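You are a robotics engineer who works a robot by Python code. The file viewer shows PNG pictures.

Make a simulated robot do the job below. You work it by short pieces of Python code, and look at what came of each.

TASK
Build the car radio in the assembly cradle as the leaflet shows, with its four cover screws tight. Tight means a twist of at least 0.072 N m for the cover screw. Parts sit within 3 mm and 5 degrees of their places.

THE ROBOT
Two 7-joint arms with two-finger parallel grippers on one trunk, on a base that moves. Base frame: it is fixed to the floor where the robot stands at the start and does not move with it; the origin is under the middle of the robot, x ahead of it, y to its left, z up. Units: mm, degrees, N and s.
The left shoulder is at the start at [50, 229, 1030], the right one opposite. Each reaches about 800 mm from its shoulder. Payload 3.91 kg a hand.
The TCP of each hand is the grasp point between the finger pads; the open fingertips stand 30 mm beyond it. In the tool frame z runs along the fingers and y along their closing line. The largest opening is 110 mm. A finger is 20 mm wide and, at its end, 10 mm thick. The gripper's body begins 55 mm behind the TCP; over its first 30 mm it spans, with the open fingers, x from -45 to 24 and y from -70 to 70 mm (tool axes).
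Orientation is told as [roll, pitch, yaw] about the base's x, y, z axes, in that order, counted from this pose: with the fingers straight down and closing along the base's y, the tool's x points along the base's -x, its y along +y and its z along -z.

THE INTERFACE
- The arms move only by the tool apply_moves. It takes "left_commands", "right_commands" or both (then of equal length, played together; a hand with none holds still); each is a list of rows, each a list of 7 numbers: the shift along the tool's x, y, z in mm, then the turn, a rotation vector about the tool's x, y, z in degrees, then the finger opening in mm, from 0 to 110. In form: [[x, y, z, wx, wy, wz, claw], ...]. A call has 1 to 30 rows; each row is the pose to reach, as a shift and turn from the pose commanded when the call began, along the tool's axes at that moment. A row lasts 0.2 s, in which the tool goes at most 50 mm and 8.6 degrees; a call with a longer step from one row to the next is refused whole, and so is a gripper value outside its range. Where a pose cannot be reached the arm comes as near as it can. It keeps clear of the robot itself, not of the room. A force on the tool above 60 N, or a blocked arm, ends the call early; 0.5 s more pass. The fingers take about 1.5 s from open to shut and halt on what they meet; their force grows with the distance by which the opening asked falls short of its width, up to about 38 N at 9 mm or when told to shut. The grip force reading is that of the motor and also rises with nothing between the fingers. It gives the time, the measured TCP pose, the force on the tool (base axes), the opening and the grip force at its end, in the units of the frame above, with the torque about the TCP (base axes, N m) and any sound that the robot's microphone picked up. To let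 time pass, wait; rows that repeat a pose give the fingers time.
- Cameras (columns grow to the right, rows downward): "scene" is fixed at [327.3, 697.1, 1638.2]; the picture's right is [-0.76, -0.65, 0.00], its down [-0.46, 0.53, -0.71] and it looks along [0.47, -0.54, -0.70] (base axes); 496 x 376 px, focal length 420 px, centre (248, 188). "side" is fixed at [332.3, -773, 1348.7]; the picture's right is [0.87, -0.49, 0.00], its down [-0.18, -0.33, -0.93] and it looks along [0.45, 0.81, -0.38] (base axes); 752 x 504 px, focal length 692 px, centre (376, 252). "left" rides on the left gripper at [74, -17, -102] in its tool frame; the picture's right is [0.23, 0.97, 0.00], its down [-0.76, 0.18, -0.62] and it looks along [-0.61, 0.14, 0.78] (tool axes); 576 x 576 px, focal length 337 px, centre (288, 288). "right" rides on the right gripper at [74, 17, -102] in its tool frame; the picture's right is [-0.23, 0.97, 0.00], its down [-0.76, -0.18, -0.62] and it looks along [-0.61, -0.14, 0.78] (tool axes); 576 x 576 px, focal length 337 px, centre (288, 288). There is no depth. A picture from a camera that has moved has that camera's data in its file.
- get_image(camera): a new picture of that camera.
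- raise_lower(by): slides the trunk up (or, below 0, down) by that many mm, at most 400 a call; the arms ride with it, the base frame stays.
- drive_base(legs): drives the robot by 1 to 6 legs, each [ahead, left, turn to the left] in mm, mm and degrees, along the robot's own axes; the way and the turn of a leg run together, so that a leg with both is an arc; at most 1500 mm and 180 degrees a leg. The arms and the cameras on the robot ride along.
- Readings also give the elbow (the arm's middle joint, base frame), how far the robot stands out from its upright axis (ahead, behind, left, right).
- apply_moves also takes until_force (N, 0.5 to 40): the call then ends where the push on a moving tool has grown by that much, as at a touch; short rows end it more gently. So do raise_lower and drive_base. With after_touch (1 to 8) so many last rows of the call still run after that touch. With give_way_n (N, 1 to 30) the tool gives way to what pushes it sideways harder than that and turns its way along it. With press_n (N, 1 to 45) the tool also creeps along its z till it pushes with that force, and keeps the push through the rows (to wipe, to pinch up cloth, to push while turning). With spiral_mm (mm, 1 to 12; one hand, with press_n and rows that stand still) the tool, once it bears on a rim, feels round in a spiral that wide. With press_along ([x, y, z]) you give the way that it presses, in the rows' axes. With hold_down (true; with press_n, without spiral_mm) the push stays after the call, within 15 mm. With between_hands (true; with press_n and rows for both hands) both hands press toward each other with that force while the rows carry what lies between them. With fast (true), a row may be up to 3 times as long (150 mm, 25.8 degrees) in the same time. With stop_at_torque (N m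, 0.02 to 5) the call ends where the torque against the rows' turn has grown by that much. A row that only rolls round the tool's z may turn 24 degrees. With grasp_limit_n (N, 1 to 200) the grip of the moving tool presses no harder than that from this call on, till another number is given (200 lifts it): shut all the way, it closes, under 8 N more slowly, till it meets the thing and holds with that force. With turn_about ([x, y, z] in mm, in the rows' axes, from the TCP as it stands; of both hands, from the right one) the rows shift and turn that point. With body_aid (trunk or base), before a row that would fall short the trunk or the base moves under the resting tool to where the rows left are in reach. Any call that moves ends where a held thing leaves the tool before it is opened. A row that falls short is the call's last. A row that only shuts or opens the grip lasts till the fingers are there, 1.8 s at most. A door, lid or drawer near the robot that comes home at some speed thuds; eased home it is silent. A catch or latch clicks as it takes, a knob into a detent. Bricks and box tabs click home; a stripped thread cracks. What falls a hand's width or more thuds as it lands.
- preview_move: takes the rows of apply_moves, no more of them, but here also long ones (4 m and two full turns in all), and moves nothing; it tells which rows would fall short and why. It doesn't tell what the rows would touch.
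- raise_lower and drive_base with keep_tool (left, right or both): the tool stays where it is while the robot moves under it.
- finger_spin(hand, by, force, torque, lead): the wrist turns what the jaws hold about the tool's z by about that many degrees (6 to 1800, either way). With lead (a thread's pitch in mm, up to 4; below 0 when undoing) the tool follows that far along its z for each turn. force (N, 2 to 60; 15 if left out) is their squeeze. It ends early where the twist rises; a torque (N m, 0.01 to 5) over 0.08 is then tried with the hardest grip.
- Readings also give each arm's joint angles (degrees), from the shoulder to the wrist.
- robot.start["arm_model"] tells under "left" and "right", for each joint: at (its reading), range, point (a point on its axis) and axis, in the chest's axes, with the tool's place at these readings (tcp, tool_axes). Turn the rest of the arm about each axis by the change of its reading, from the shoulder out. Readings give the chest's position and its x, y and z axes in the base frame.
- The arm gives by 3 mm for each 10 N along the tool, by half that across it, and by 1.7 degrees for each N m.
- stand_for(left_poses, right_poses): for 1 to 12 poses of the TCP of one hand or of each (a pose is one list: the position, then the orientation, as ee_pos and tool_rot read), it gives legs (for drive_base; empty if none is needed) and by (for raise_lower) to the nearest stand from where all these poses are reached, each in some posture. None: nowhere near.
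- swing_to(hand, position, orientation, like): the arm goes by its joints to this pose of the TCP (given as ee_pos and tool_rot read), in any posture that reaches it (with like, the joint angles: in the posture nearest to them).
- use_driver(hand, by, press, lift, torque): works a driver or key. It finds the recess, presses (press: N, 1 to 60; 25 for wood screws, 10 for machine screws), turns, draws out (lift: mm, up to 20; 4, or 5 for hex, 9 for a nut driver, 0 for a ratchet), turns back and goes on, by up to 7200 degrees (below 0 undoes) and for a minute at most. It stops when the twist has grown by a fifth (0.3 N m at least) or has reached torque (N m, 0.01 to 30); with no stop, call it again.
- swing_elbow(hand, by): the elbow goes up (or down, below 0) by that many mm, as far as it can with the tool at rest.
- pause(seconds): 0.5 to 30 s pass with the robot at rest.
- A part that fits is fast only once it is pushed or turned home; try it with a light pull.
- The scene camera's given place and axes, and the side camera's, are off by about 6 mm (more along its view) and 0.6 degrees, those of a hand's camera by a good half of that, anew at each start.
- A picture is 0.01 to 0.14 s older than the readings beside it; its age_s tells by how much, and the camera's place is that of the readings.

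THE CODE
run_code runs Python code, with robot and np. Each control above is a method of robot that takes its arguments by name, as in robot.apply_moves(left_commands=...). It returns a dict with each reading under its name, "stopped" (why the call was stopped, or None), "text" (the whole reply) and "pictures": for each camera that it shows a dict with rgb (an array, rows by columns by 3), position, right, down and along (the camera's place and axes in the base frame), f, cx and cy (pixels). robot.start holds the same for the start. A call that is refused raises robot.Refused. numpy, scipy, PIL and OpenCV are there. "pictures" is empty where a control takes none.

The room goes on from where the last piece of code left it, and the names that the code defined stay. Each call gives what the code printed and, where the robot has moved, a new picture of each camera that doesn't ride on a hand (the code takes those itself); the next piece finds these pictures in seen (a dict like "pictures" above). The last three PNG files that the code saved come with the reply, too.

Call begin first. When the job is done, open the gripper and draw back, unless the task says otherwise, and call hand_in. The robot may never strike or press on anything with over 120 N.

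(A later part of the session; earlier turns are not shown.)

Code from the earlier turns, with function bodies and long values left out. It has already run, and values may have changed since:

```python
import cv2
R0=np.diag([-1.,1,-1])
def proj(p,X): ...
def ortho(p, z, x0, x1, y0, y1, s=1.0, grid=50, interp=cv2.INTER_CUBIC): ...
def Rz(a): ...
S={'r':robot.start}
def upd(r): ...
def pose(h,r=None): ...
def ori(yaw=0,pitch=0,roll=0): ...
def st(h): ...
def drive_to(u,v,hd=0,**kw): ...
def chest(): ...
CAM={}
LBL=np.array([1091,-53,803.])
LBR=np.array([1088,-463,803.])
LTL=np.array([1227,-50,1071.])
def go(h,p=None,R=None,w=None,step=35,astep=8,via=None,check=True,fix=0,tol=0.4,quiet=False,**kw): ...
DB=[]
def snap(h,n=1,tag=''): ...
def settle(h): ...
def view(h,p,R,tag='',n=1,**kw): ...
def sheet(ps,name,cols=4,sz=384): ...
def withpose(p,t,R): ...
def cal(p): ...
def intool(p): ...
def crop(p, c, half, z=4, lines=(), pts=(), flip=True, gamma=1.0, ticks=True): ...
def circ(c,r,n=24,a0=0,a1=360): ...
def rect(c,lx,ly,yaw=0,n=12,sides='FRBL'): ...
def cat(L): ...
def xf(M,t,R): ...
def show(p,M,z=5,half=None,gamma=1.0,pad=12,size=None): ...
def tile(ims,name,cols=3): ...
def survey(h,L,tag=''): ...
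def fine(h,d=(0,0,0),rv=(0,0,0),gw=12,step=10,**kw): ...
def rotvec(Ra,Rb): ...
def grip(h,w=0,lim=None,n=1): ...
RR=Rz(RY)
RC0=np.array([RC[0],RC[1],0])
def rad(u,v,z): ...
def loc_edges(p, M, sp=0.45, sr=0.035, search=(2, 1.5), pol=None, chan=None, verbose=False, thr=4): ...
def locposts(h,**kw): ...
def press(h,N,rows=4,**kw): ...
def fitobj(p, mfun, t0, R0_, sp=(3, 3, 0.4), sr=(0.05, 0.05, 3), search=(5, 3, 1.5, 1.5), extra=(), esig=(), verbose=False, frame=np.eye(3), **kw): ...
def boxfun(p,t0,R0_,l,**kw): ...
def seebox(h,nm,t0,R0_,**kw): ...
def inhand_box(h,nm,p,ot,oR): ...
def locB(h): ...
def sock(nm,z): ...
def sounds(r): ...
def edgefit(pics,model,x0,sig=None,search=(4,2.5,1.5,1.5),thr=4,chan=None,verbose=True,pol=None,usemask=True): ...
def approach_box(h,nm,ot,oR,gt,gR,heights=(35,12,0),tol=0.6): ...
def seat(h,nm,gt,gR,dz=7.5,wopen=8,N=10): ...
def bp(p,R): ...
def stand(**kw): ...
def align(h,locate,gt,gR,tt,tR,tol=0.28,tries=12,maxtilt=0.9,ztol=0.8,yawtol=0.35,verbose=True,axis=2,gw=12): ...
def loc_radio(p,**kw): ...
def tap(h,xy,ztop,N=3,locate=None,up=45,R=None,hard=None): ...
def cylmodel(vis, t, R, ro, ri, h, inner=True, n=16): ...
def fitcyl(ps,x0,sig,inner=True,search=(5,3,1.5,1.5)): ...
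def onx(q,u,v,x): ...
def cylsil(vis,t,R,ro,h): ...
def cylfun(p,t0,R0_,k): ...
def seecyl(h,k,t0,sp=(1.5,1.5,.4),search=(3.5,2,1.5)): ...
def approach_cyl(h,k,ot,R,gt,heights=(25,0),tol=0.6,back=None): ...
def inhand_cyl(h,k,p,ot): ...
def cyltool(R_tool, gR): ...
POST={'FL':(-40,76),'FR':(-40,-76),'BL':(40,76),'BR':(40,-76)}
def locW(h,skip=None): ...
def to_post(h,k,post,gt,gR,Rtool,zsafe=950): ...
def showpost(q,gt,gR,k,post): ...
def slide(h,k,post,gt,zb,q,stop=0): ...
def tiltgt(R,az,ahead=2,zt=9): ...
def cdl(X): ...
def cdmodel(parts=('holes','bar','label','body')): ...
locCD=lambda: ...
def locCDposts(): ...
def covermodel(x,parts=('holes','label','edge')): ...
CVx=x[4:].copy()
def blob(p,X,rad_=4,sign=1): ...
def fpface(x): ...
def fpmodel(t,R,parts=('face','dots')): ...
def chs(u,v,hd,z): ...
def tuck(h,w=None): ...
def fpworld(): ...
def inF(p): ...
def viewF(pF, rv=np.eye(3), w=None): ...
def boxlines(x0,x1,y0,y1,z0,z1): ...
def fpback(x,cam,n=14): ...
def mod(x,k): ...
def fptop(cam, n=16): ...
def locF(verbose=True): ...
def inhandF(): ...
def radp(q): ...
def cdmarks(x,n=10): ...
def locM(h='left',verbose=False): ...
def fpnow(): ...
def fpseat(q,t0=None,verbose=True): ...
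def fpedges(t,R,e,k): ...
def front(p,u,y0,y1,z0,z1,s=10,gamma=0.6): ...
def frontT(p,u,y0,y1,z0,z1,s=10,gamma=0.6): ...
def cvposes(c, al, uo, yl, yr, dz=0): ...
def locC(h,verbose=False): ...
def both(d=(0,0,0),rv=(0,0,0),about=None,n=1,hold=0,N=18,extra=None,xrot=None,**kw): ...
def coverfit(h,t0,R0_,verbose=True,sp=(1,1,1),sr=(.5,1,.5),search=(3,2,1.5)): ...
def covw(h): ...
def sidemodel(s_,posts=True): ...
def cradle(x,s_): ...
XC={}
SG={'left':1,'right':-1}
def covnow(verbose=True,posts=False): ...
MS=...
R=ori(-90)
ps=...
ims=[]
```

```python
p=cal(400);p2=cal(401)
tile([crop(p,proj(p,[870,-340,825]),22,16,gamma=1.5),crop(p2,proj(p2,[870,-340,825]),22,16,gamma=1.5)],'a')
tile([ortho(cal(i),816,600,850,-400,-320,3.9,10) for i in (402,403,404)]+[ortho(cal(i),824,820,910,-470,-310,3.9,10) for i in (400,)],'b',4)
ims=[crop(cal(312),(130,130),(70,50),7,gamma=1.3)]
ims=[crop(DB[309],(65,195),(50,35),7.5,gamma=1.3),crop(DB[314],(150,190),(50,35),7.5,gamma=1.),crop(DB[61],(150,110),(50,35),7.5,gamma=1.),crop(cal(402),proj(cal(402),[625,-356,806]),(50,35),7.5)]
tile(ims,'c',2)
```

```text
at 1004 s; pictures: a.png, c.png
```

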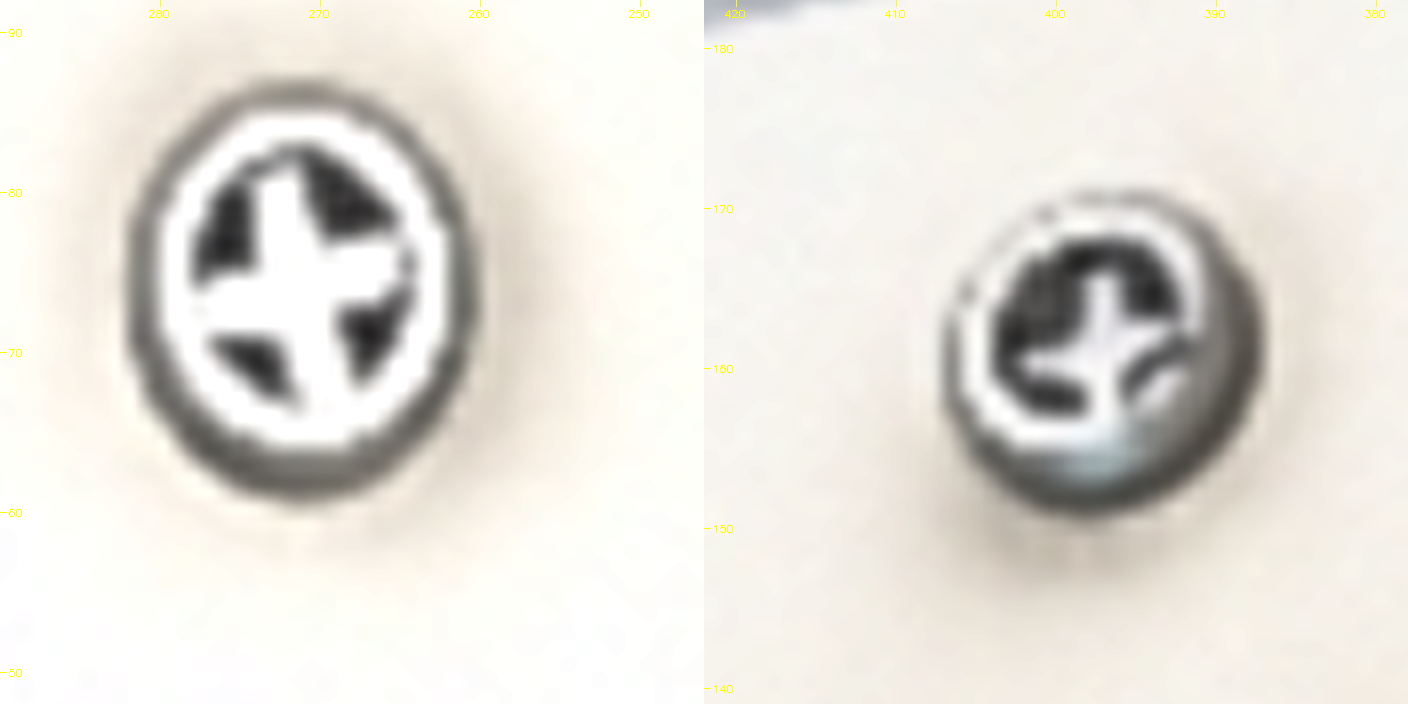

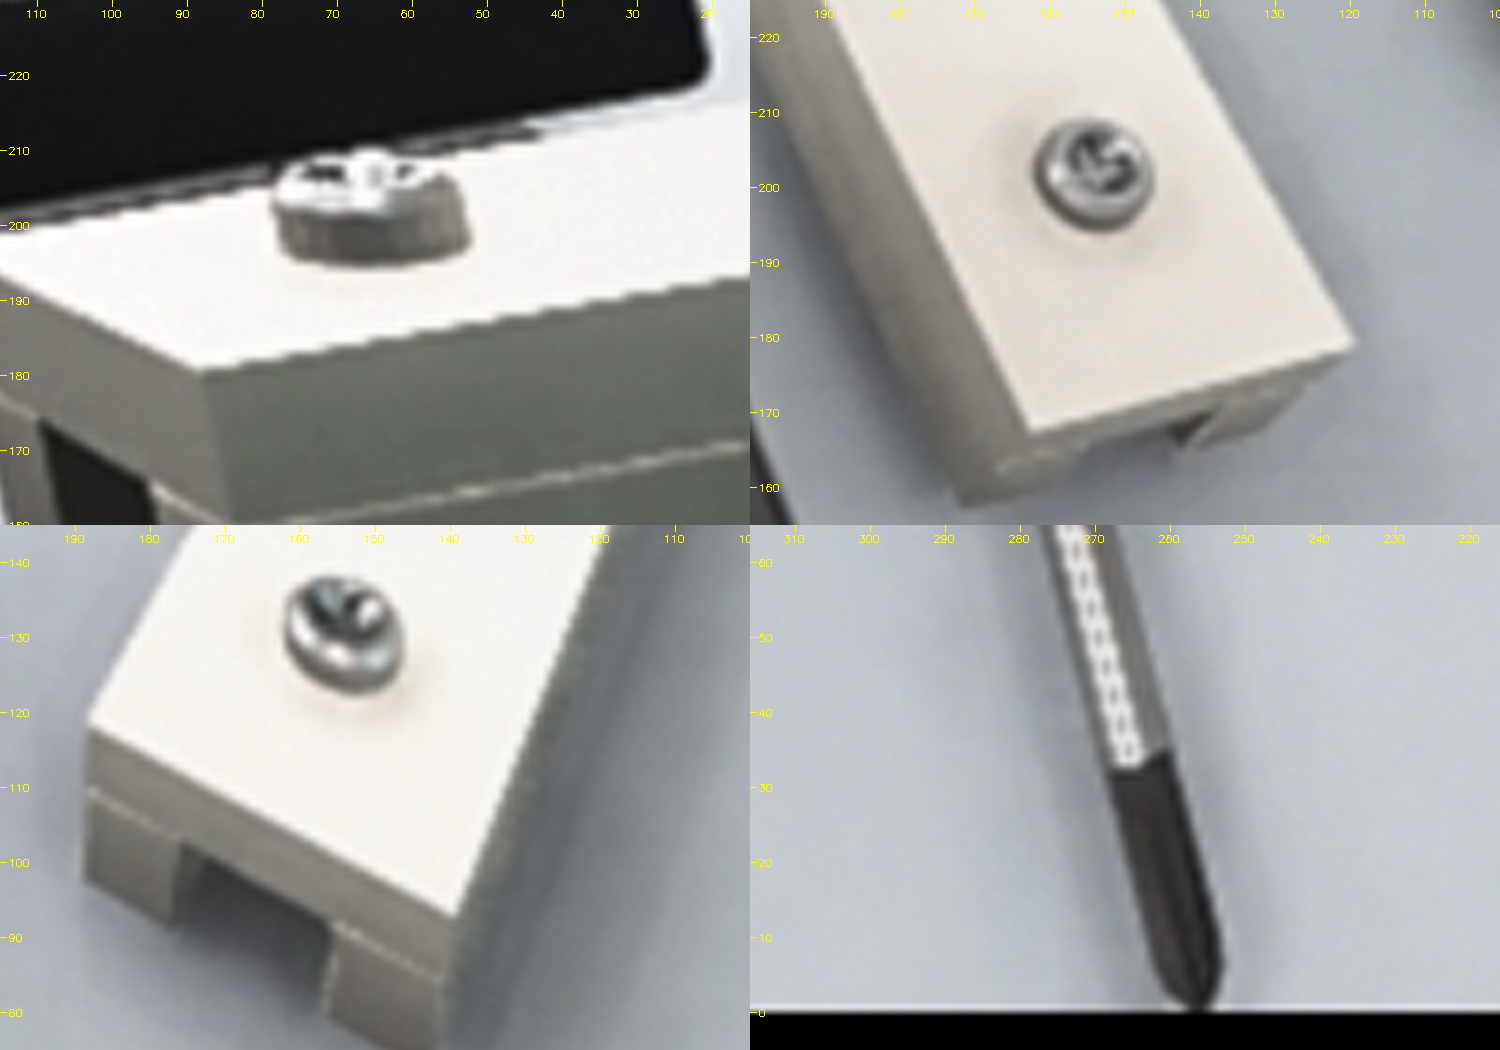

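```python
def leaf(p,x0,x1,y0,y1,s=4):
    ex=(LBR-LBL)/np.linalg.norm(LBR-LBL);ey=(LTL-LBL)/np.linalg.norm(LTL-LBL)
    xx=x0+(np.arange(int((x1-x0)*s))+.5)/s;yy=y1-(np.arange(int((y1-y0)*s))+.5)/s
    X=LBL+xx[None,:,None]*ex+yy[:,None,None]*ey;uv=proj(p,X).astype(np.float32)
    return cv2.remap(p['rgb'],uv[...,0]-.5,uv[...,1]-.5,cv2.INTER_CUBIC)
ex=(LBR-LBL)/np.linalg.norm(LBR-LBL);ey=(LTL-LBL)/np.linalg.norm(LTL-LBL);nn=np.cross(ex,ey)
for nm,X in (('10',LBL+365*ex+140*ey),('11',LBL+100*ex+50*ey)):
    c=[]
    for p in DB:
        q=cal(p);d=X-q['position'];uv=proj(q,X)
        if d@q['along']>0 and 60<uv[0]<516 and 40<uv[1]<300: c.append((round(np.linalg.norm(d)/abs(d@nn/np.linalg.norm(d))),p['id']))
    print(nm,sorted(c)[:6]);S[nm]=[i for _,i in sorted(c)[:3]]
tile([leaf(cal(i),315,412,90,195,5) for i in S['10']],'a')
tile([leaf(cal(i),0,210,0,100,3.6) for i in S['11']][:2],'b')
```

```text
10 []
11 [(353, 58), (387, 277), (394, 57), (457, 309), (480, 60), (515, 50)]
Traceback (most recent call last):
  File "code149", line 13, in <module>
    tile([leaf(cal(i),315,412,90,195,5) for i in S['10']],'a')
    ~~~~^^^^^^^^^^^^^^^^^^^^^^^^^^^^^^^^^^^^^^^^^^^^^^^^^^^^^^
  File "code20", line 65, in tile
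    H=max(i.shape[0] for i in ims);Wd=max(i.shape[1] for i in ims)
ValueError: max() iterable argument is empty
at 1004 s; pictures: none, as the robot has not moved
```

```python
go('right',[760,-370,980],ori(-90));go('right',[850,-380,990],ori(0))
p=view('right',[975,-390,975],ori(0,-38),n=3);st('right');q=cal(p)
tile([leaf(q,240,412,90,200,5.5),cv2.resize(p['rgb'][::-1,::-1],(576,576))],'a')
tile([leaf(cal(i),0,210,0,100,3.6) for i in S['11']][:2],'b')
go('right',[860,-380,960],ori(0))
```

```text
right p [ 759.23 -369.56  980.3 ] rpy [  0.2  -0.1 -89.8] F [-0.25  0.26  0.5 ] T [ 0.03 -0.01  0.01] w 99.8 gf 0.1 q [82.2, 61.2, -79.1, 102.5, -93.0, 94.7, -34.2] stop None
right p [ 851.66 -380.65  989.  ] rpy [ 0.   0.4 -0.2] F [-0.53 -0.1  -0.1 ] T [-0.02 -0.01  0.05] w 99.8 gf 0.1 q [85.0, 50.0, -79.1, 75.5, -94.7, 96.3, -139.7] stop None
right p [ 975.3 -391.8  975.2] rpy [ -0.1 -38.2   0. ] F [ 0.53  0.1  -0.2 ] T [-0.01  0.    0.01] w 99.8 gf 0.0 q [80.7, 50.1, -82.4, 73.2, -122.0, 59.7, -134.6] stop None
right p [ 858.54 -375.91  960.7 ] rpy [-0.3 -0.2  0.2] F [-0.14 -0.69  1.  ] T [ 0.02  0.04 -0.04] w 99.8 gf 0.0 q [83.0, 48.6, -81.2, 73.5, -95.7, 92.0, -140.6] stop None
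at 1013 s; pictures: scene, side, a.png, b.png
```

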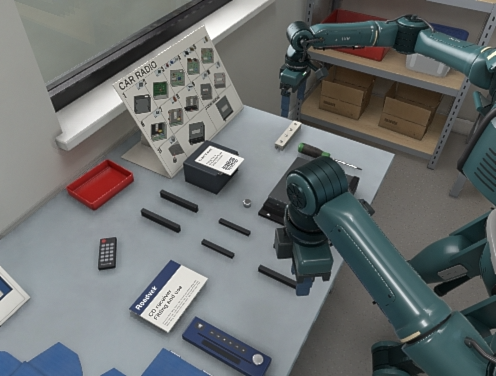

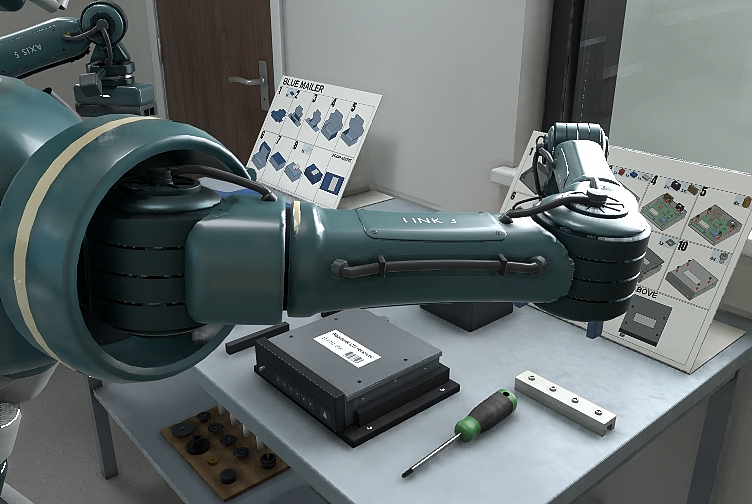

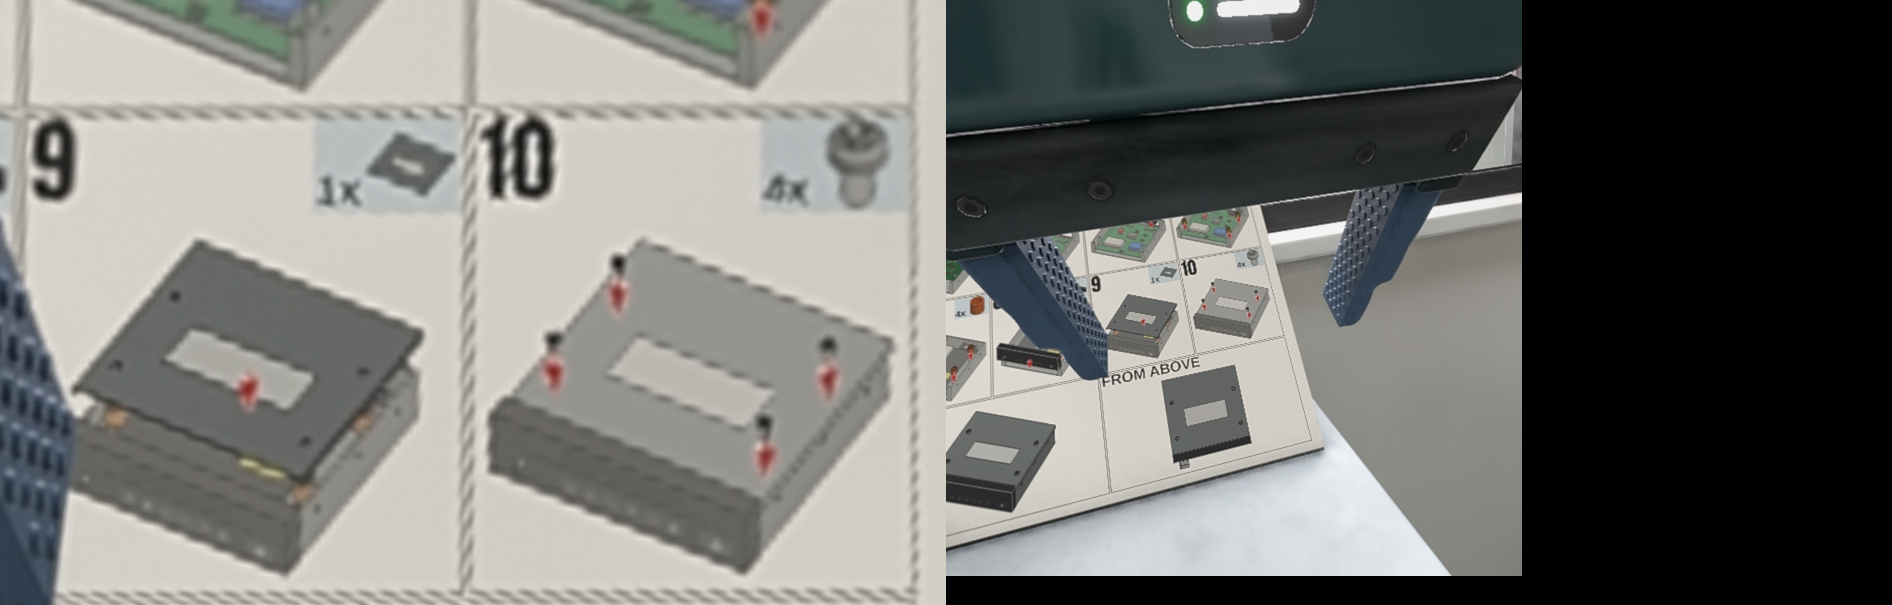

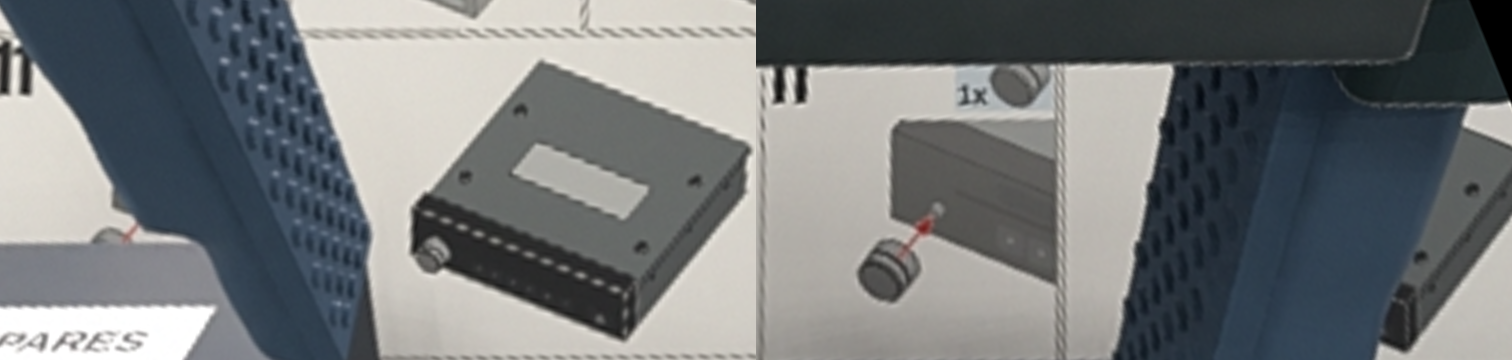

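```python
PH=[cal(i) for i in (400,401,402,312,314,55,61)]
def holder(x): return rect([x[0],x[1],x[2]],x[3],x[4],x[5],14)
def mod(x,k):
    M=holder(x[:6]);return M[0]+x[6+3*k:9+3*k],M[1]
xh=edgefit(PH,mod,np.r_[871,-390,823,28,134,0,np.zeros(3*len(PH))],sig=np.r_[5,5,5,5,5,2,[0.8]*(3*len(PH))],search=(5,3,1.5,1.5))
PH2=[withpose(p,p['t']-xh[6+3*k:9+3*k],p['R']) for k,p in enumerate(PH)]
tile([ortho(p,xh[2],850,892,-462,-318,9,10) for p in PH2[:2]],'a',1)
```

```text
fit [ 870.85 -393.43  820.07   28.28  140.44    0.14   -0.12   -0.83    0.1    -0.23   -0.17   -0.3     0.01    0.1     0.14   -0.09   -0.12    0.05    0.39
    0.3    -0.28   -0.39    0.62   -0.45    0.42    0.01    0.66] n [56, 56, 56, 27, 28, 56, 56] med px 0.06 inl 1.00
at 1013 s; pictures: a.png
```

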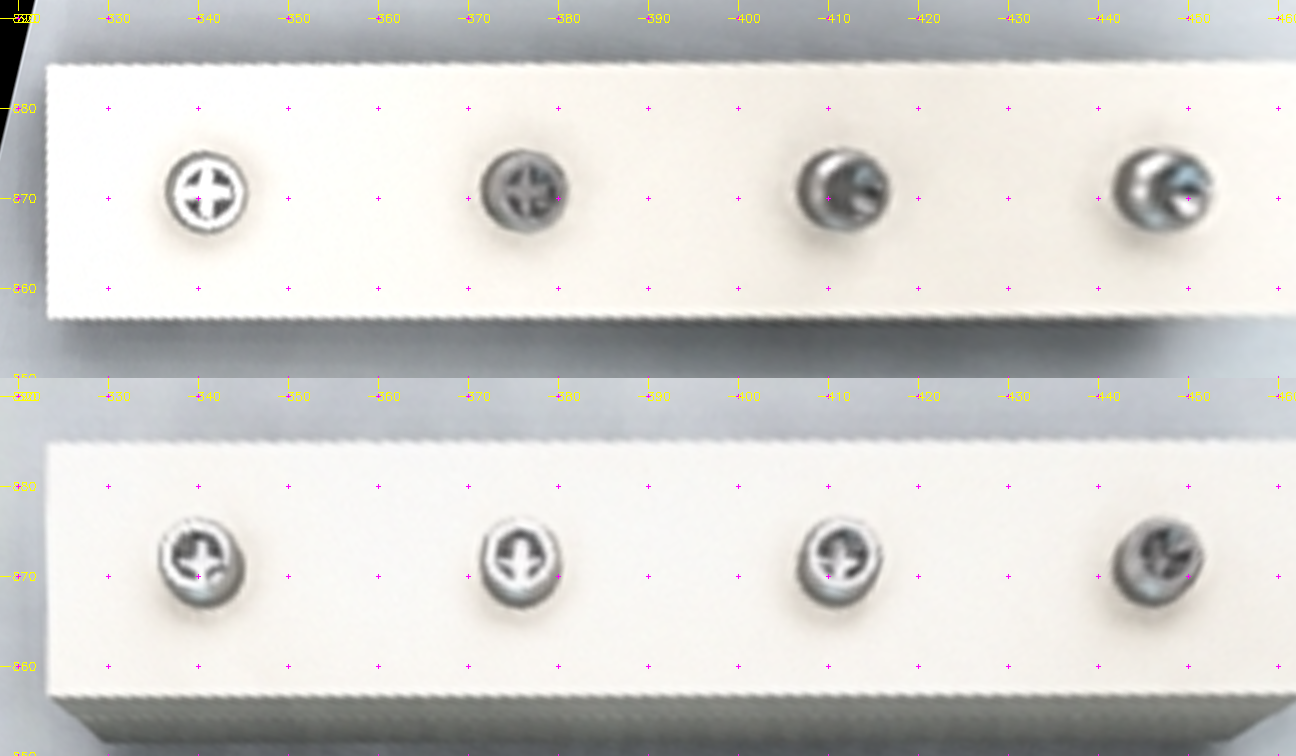

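```python
SCR=[np.array([xh[0],xh[1],xh[2]])+Rz(xh[5])@[0,52.5-35*k,0] for k in range(4)];print(SCR)
CVt=rad(-0.4,-0.45,861.5);CVR=RR.copy()
MCR=cat([xf(cradle(XC[h],SG[h]),RC0,RR) for h in SG])
def locV(h='right',verbose=False): return loc_edges(cal(snap(h)),xf(covermodel(CVx),CVt,CVR),sp=0.6,search=(3,1.5,1.5),verbose=verbose)
go('right',rad(0,0,940),ori(-90),w=0,via=[([800,-300,960],ori(-40))]);grip('right',0,20)
q=locV(verbose=True);fine('right',rad(0,0,861.5+30+4)-q['t'],rotvec(q['R'],ori(-90)))
r=fine('right',(0,0,-7),step=0.6,until_force=3);sounds(r);q=locV();print(RR.T@(q['t']-RC0))
press('right',8,5);q=locV();print(RR.T@(q['t']-RC0))
r=fine('right',(0,0,35),step=7);sounds(r);grip('right',100)
HP={};R=ori(-90)
for k in ('FL','BL','BR','FR'):
    hp=POST[k];t=rad(hp[0],hp[1]+4,861.4+155)-R@CAM['right'][0];HP[k]=view('right',t,R,n=2)
tile([crop(cal(p),proj(cal(p),rad(*POST[k][:2],861.4)),13,14,gamma=.7) for k,p in HP.items()],'a',4)
```

```text
[array([ 870.72, -340.93,  820.07]), array([ 870.81, -375.93,  820.07]), array([ 870.89, -410.93,  820.07]), array([ 870.98, -445.93,  820.07])]
right p [ 685.93 -164.42  941.3 ] rpy [  0.1   0.2 -90.1] F [ 0.74 -0.35  0.4 ] T [0.   0.01 0.03] w 18.1 gf 0.0 q [80.6, 31.0, -83.2, 102.8, -97.5, 93.5, -3.6] stop None
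right p [ 685.84 -164.4   941.1 ] rpy [  0.    0.4 -90.1] F [-0.59 -0.9   1.  ] T [ 0.01 -0.01  0.01] w 0.0 gf 6.8 q [80.5, 31.2, -83.1, 102.8, -97.4, 93.3, -3.8] stop None
fit [ 0.21  0.32  0.67 -0.01 -0.01  0.01] n [96] med px 0.12 inl 0.80
STOP stopped in row 12 (right hand): the force on the tool changed by as much as was asked; the commanded pose now lies on the row's line, as far along as the tool got
["stopped in row 12 (right hand): the force on the tool changed by as much as was asked; the commanded pose now lies on the row's line, as far along as the tool got"]
[  0.63   0.02 891.71]
right p [ 686.29 -163.68  890.5 ] rpy [  0.1   0.1 -90.2] F [-0.55 -1.72  7.1 ] T [-0.04  0.03  0.02] w 0.0 gf 13.4 q [75.9, 30.6, -86.3, 101.1, -102.7, 88.9, -4.4] stop None
[]
[  0.64   0.   891.65]
[]
right p [ 686.95 -163.41  923.  ] rpy [  0.1   0.1 -90.2] F [ 0.2  -0.55 -0.3 ] T [-0.03 -0.03 -0.01] w 100.8 gf 0.0 q [78.8, 30.7, -84.2, 102.3, -99.5, 92.1, -3.8] stop None
at 1032 s; pictures: scene, side, a.png
```

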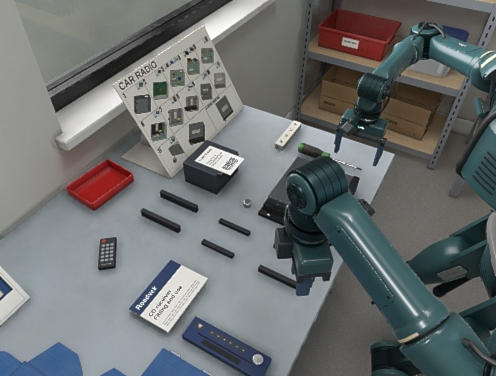

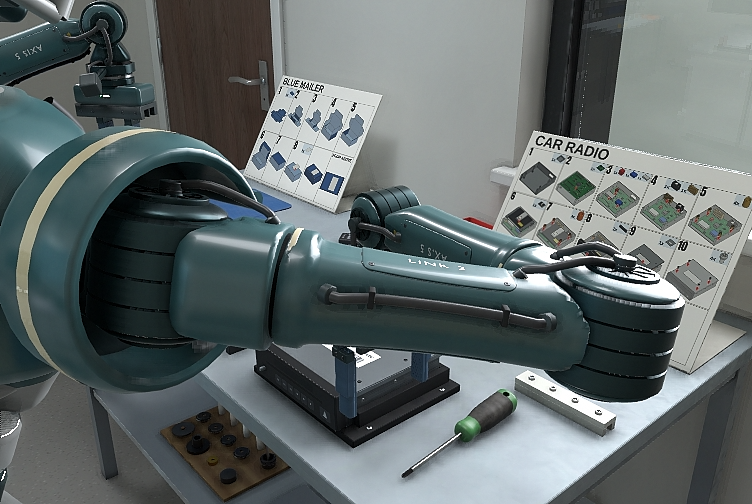

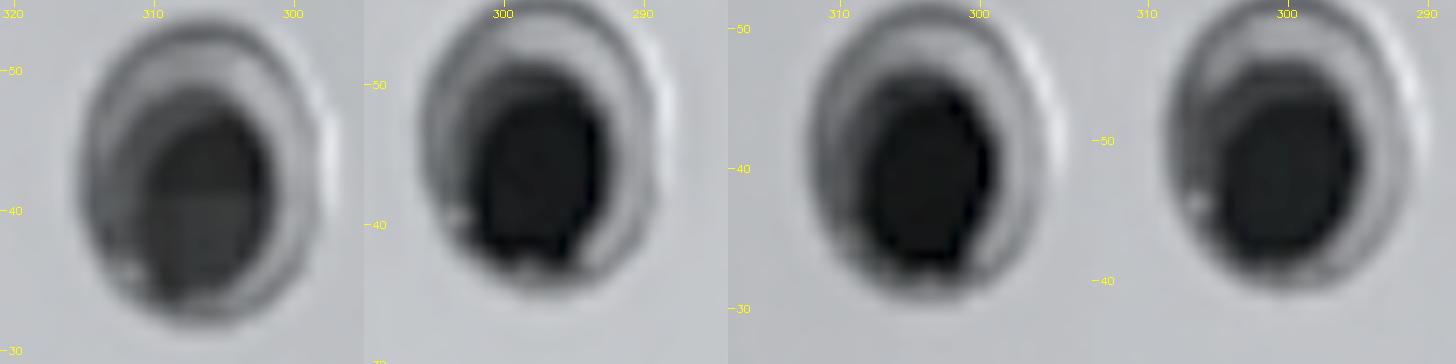

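```python
CVt=rad(-0.4,-0.45,861.6)
ims=[];BO={}
for k,p in HP.items():
    q=radp(loc_edges(cal(p),xf(covermodel(CVx),CVt,CVR),sp=0.6,search=(3,1.5,1.5)));hp=np.array(POST[k][:2],float)
    xa=edgefit([q],lambda x,_:circ([x[0],x[1],861.6],x[2],32),[hp[0]-.4,hp[1]-.45,3.0],sig=[1,1,.3],search=(1.5,1,1),pol=None,verbose=False)
    xb=edgefit([q],lambda x,_:circ([x[0],x[1],859.3],2.15,20,130,300),[xa[0]+.3,xa[1]+.45],sig=[1,1],search=(1.2,1),verbose=False,thr=15)
    BO[k]=xb-xa[:2];print(k,xa,xb,BO[k])
    im=ortho(q,859.3,hp[0]-5,hp[0]+5,hp[1]-5,hp[1]+5,36,0)
    for c_,r_,col in ((xb,2.15,(255,0,0)),(xa,xa[2],(0,255,0))):
        cv2.circle(im,(int((hp[1]+5-c_[1])*36),int((hp[0]+5-c_[0])*36)),int(r_*36),col,1)
    ims.append(im)
tile(ims,'a',4)
```

```text
FL [-40.47  75.52   2.98] [-40.28  76.05] [0.19 0.53]
BL [39.72 75.59  3.2 ] [39.99 75.78] [0.27 0.19]
BR [ 39.32 -76.37   3.24] [ 39.6 -76.2] [0.29 0.17]
FR [-40.64 -76.47   3.23] [-40.4  -76.32] [0.24 0.16]
at 1032 s; pictures: a.png
```

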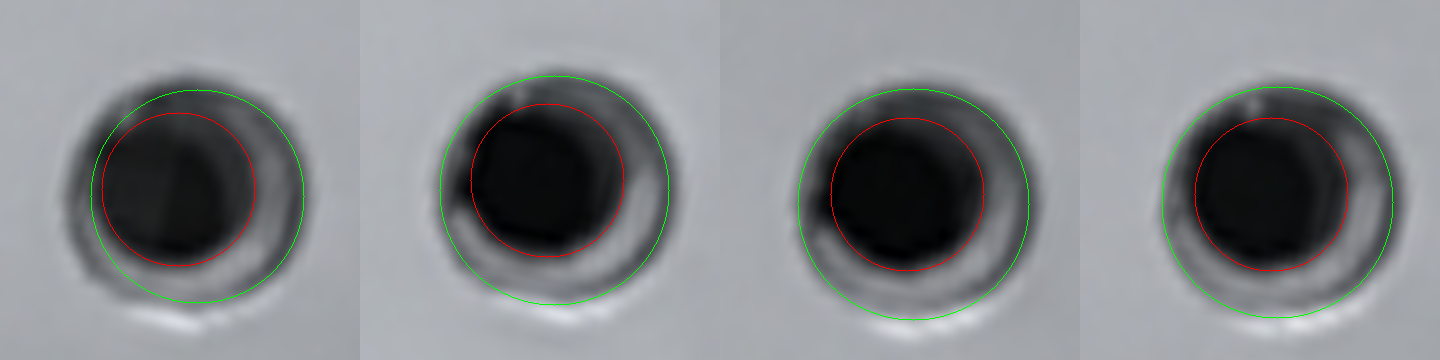

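```python
CVt=rad(-0.35,-0.4,861.6)
def heads(cam,ks,r=4.3,h=3.3,S_=None):
    S_=S_ or SCR
    return cat([cylsil(cam-S_[k],S_[k],np.eye(3),r,h) for k in ks])
PP=PH2[:2]+PH2[3:5]
x=edgefit(PP,lambda x,k:heads(PP[k]['position'],range(4),x[0],x[1],[SCR[i]+[x[2+2*i],x[3+2*i],0] for i in range(4)]),np.r_[4.3,3.3,np.zeros(8)],sig=[1,2]+[1]*8,search=(2,1.5,1),thr=6)
HR,HH=x[:2];SCR=[SCR[i]+[x[2+2*i],x[3+2*i],0] for i in range(4)]
LEFT=[0,1,2,3]
def locH(verbose=False):
    p=cal(snap('right'));M=cat([holder(xh),heads(p['position'],LEFT,HR,HH)]);S['M']=M
    return loc_edges(p,M,sp=0.6,search=(3,1.5,1.5),verbose=verbose,thr=6)
go('right',[720,-300,960],ori(-60),w=17)
go('right',SCR[0]+[0,0,30+30],ori(0),via=[(SCR[0]+[-30,0,130],ori(0))]);settle('right')
q=locH(True);print(q['t']-SCR[0])
tile([show(q,S['M'],size=1000,half=190)],'a')
```

```text
fit [ 4.51  2.85 -0.03  0.11  0.01  0.07  0.07 -0.06 -0.04 -0.11] n [152, 152, 54, 75] med px 0.09 inl 0.96
right p [ 719.25 -301.21  965.4 ] rpy [ -0.1  -0.1 -60.2] F [ 0.39  0.94 -0.3 ] T [-0.01 -0.03  0.02] w 70.8 gf 0.1 q [82.0, 53.8, -80.5, 109.3, -93.4, 94.6, -49.6] stop None
right p [ 874.22 -340.11  879.6 ] rpy [ 0.  -0.1  0.4] F [0.47 0.82 0.2 ] T [-0.01  0.    0.01] w 16.4 gf 0.0 q [77.0, 40.5, -83.2, 64.5, -98.3, 84.1, -141.3] stop None
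fit [-0.67 -0.22  0.85  0.    0.   -0.02] n [191] med px 0.11 inl 0.96
[ 2.49  0.   60.32]
at 1036 s; pictures: scene, side, a.png
```

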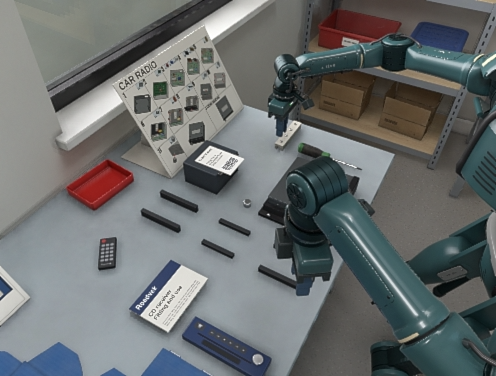

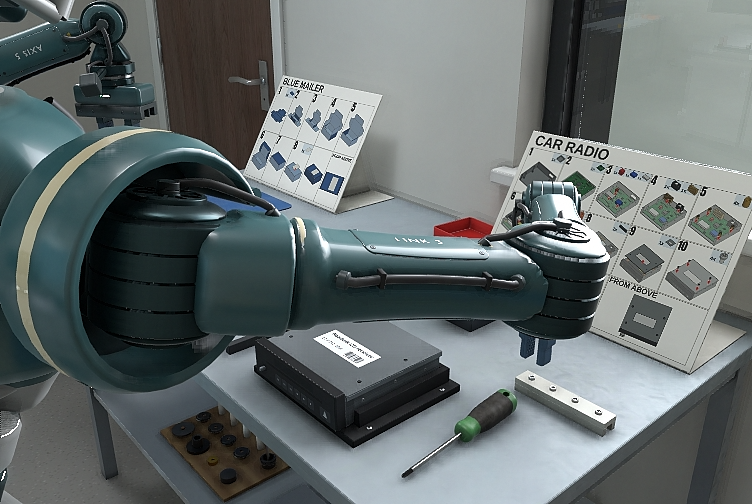

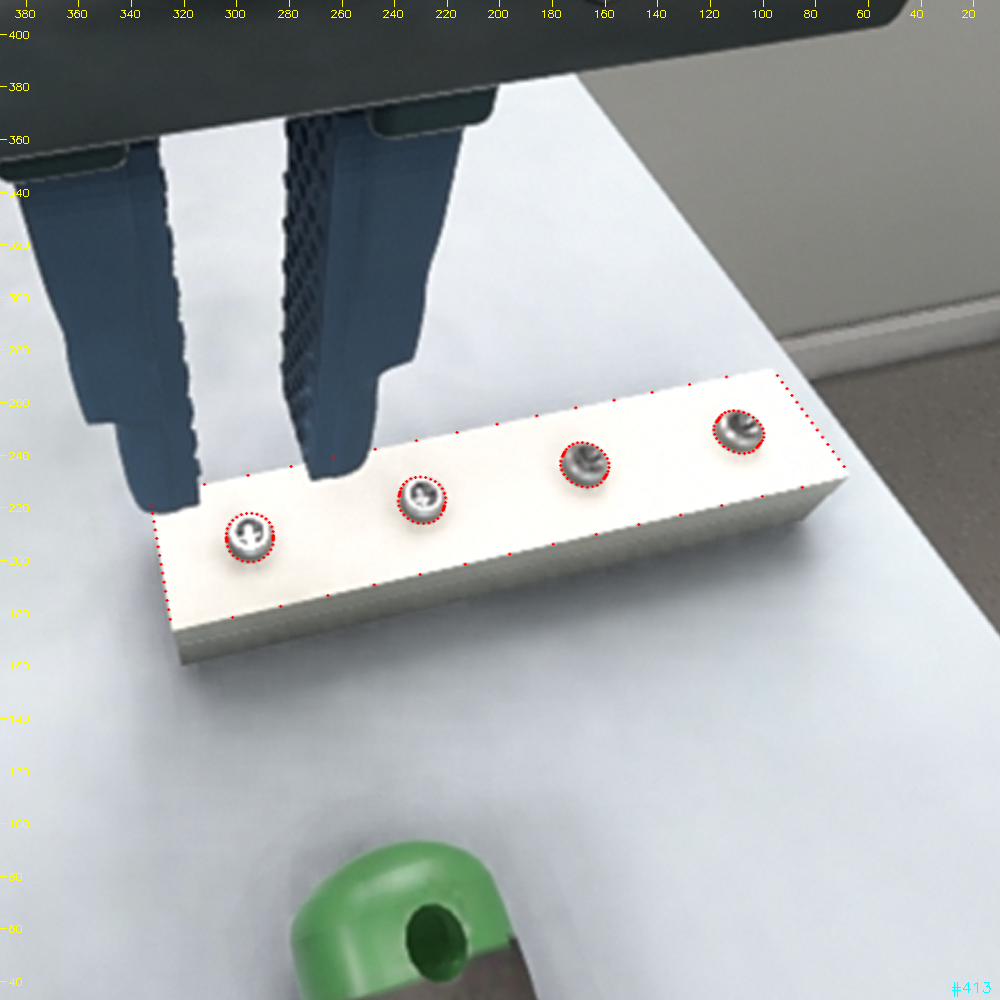

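```python
TIP=np.array([0,0,30.]);gI=R0.T.copy()   # fingertip point; upright axes in the tool frame
def screw_in_tool(z=30.,x0=(0,0),verbose=True,sz=0.01,p=None):
    p=p or intool(snap('right',2))
    def m(x,k):
        c=np.array([x[0],x[1],x[2]]);return cylsil(gI.T@(p['position']-c),c,gI,HR,HH)
    x=edgefit([p],m,[x0[0],x0[1],z],sig=[2,2,sz],search=(2.5,1.5,1),thr=6,verbose=verbose);S['M']=m(x,0);return x,p
q,e,rv=align('right',locH,TIP,gI,SCR[0]+[0,0,2.0],np.eye(3),tol=0.35,maxtilt=0.4,yawtol=1.5)
r=fine('right',(0,0,-4),step=0.4,until_force=1.5);st('right')
q=locH(True);print(q['t']+q['R']@TIP-SCR[0],rotvec(R0,q['R']))
x,p=screw_in_tool()
tile([show(p,S['M'],size=700,half=40)],'a')
```

```text
align 2 e [-0.04 -0.07  0.03] rv [0.08 0.27 0.23] res 0.11 169 OK
STOP stopped in row 9 (right hand): the force on the tool changed by as much as was asked; the commanded pose now lies on the row's line, as far along as the tool got
right p [ 869.87 -340.96  850.4 ] rpy [-0.1 -0.3 -0.2] F [ 0.61 -0.02 -0.9 ] T [0.03 0.03 0.02] w 16.4 gf 0.0 q [74.1, 39.9, -83.9, 63.4, -99.3, 80.8, -141.0] stop stopped in row 9 (right hand): the force on the tool changed by as much as was asked; the commanded pose now lies on the row's line, as far along as the tool got
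fit [ 0.36  0.77  0.27  0.   -0.   -0.01] n [159] med px 0.11 inl 0.88
[0.05 0.09 0.15] [-0.06 -0.24 -0.24]
fit [ 0.11 -0.08 30.  ] n [32] med px 0.08 inl 0.84
at 1041 s; pictures: scene, side, a.png
```

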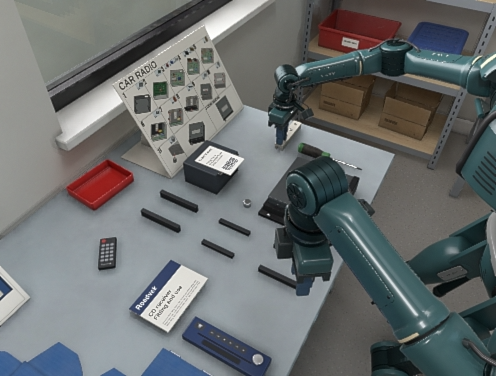

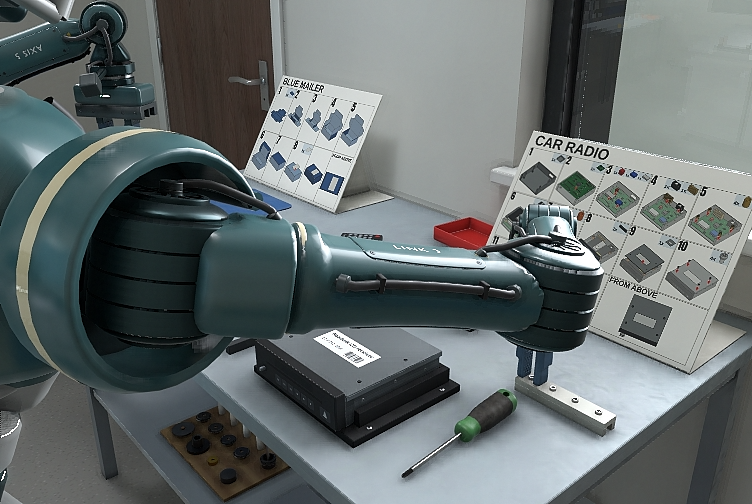

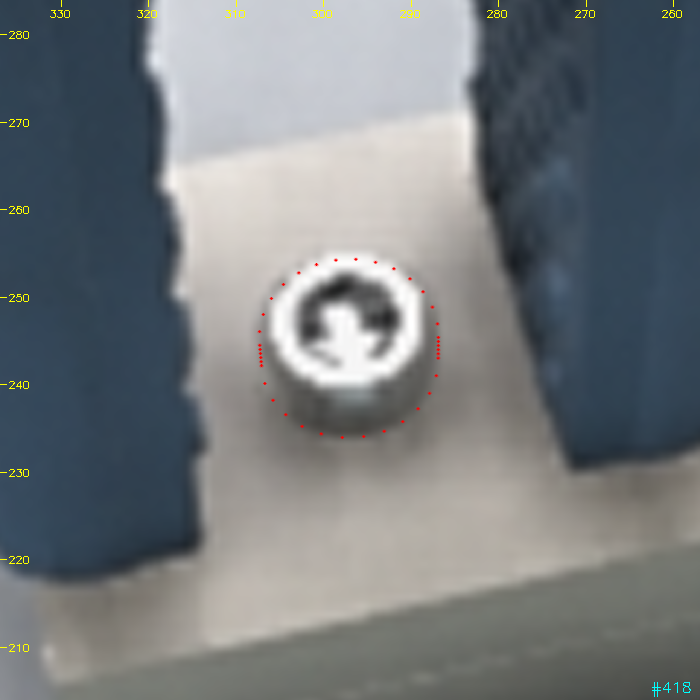

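```python
grip('right',0,15,2)
x1,p1=screw_in_tool();M1=S['M']
r=fine('right',(0,0,14),step=2);sounds(r);st('right')
x2,p2=screw_in_tool();M2=S['M']
r=fine('right',(0,0,30),step=10);sounds(r);st('right')
x3,p3=screw_in_tool();M3=S['M']
tile([show(p1,M1,size=500,half=30),show(p2,M2,size=500,half=30),show(p3,M3,size=500,half=30)],'a')
```

```text
right p [ 869.87 -340.96  850.4 ] rpy [-0.1 -0.3 -0.2] F [-0.2   0.04 -0.4 ] T [ 0.04 -0.02  0.04] w 8.1 gf 14.7 q [74.1, 39.9, -83.9, 63.4, -99.3, 80.8, -141.0] stop None
fit [ 0.52  1.11 30.  ] n [8] med px 0.22 inl 0.75
[]
right p [ 872.14 -340.3   864.3 ] rpy [-0.1 -0.4 -0.2] F [-0.61  0.02  0.1 ] T [-0.01 -0.04  0.  ] w 8.1 gf 14.9 q [75.4, 40.5, -83.5, 64.6, -98.9, 82.4, -140.5] stop None
fit [ 0.71  0.9  30.  ] n [7] med px 0.23 inl 0.71
[]
right p [ 871.01 -340.89  893.9 ] rpy [-0.1 -0.3 -0.2] F [ 0.78 -0.16 -0.9 ] T [-0.06 -0.03  0.03] w 8.1 gf 14.4 q [78.1, 41.5, -82.8, 66.6, -98.1, 85.7, -139.8] stop None
fit [ 0.76  0.92 30.  ] n [7] med px 0.10 inl 0.71
at 1044 s; pictures: scene, side, a.png
```

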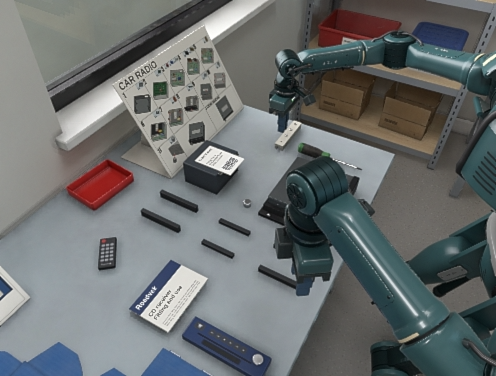

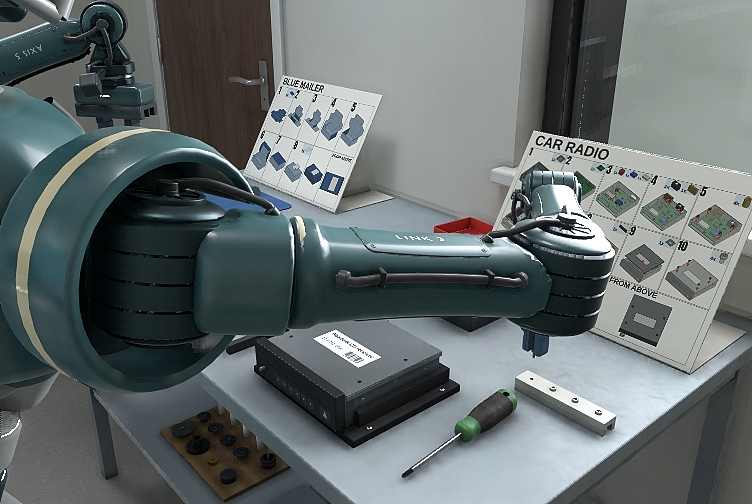

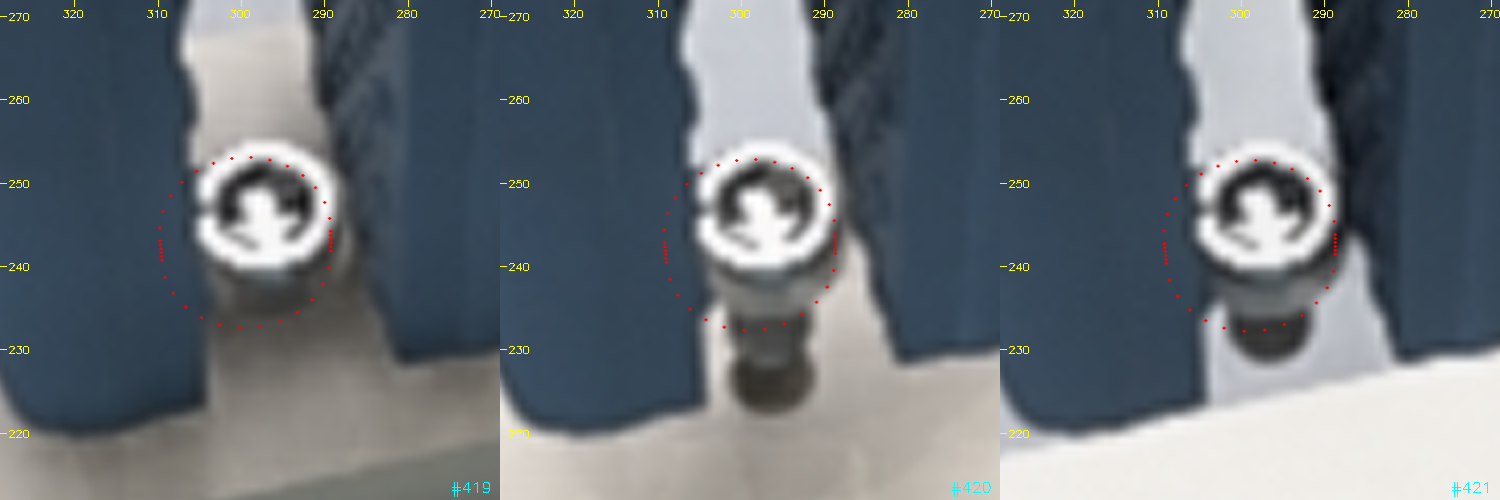

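```python
def shank(x,cam):
    c=np.array([0.1,0,30+x[0]]);v=gI.T@(cam-c);az=np.degrees(np.arctan2(v[1],v[0]))
    return xf(circ([0,0,0],x[1],16,az-85,az+85),c+[0,x[2],0],gI)
xs=edgefit([p3],lambda x,k:shank(x,p3['position']),[9,2.2,0],sig=[5,1,1],search=(3,1.5,1),usemask=False)
SL=xs[0];SREF=p3
print(rotvec(R0,pose('right')[1]))
def hole(k,z): return rad(POST[k][0],POST[k][1],z)
YS=20
go('right',hole('FR',861.6+30+SL+25),ori(YS),via=[([850,-330,935],ori(5)),(hole('FR',935),ori(YS))]);settle('right')
q=locV(verbose=True);print(q['t']+q['R']@[0,0,30+SL]-hole('FR',861.6))
tile([show(q,xf(covermodel(CVx),CVt,CVR),size=900,half=260),show(p3,shank(xs,p3['position']),size=500,half=30)],'a')
print(S['r']["right joints allow a turn about the tool's z of"])
```

```text
fit [ 8.82  2.28 -0.06] n [16] med px 0.05 inl 1.00
[-0.1 -0.3 -0.2]
right p [ 645.29 -241.51  927.5 ] rpy [ 0.   0.1 20.1] F [ 0.41 -0.49  0.4 ] T [0.   0.   0.02] w 8.1 gf 14.4 q [77.0, 46.2, -83.0, 120.0, -99.0, 92.3, -111.9] stop None
fit [ 0.17  0.45  0.65  0.02  0.   -0.03] n [75] med px 0.20 inl 0.89
[-0.09 -1.47 26.99]
Traceback (most recent call last):
  File "code157", line 12, in <module>
    print(S['r']["right joints allow a turn about the tool's z of"])
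          ~~~~~~^^^^^^^^^^^^^^^^^^^^^^^^^^^^^^^^^^^^^^^^^^^^^^^^^^^
KeyError: "right joints allow a turn about the tool's z of"
at 1047 s; pictures: scene, side, a.png
```

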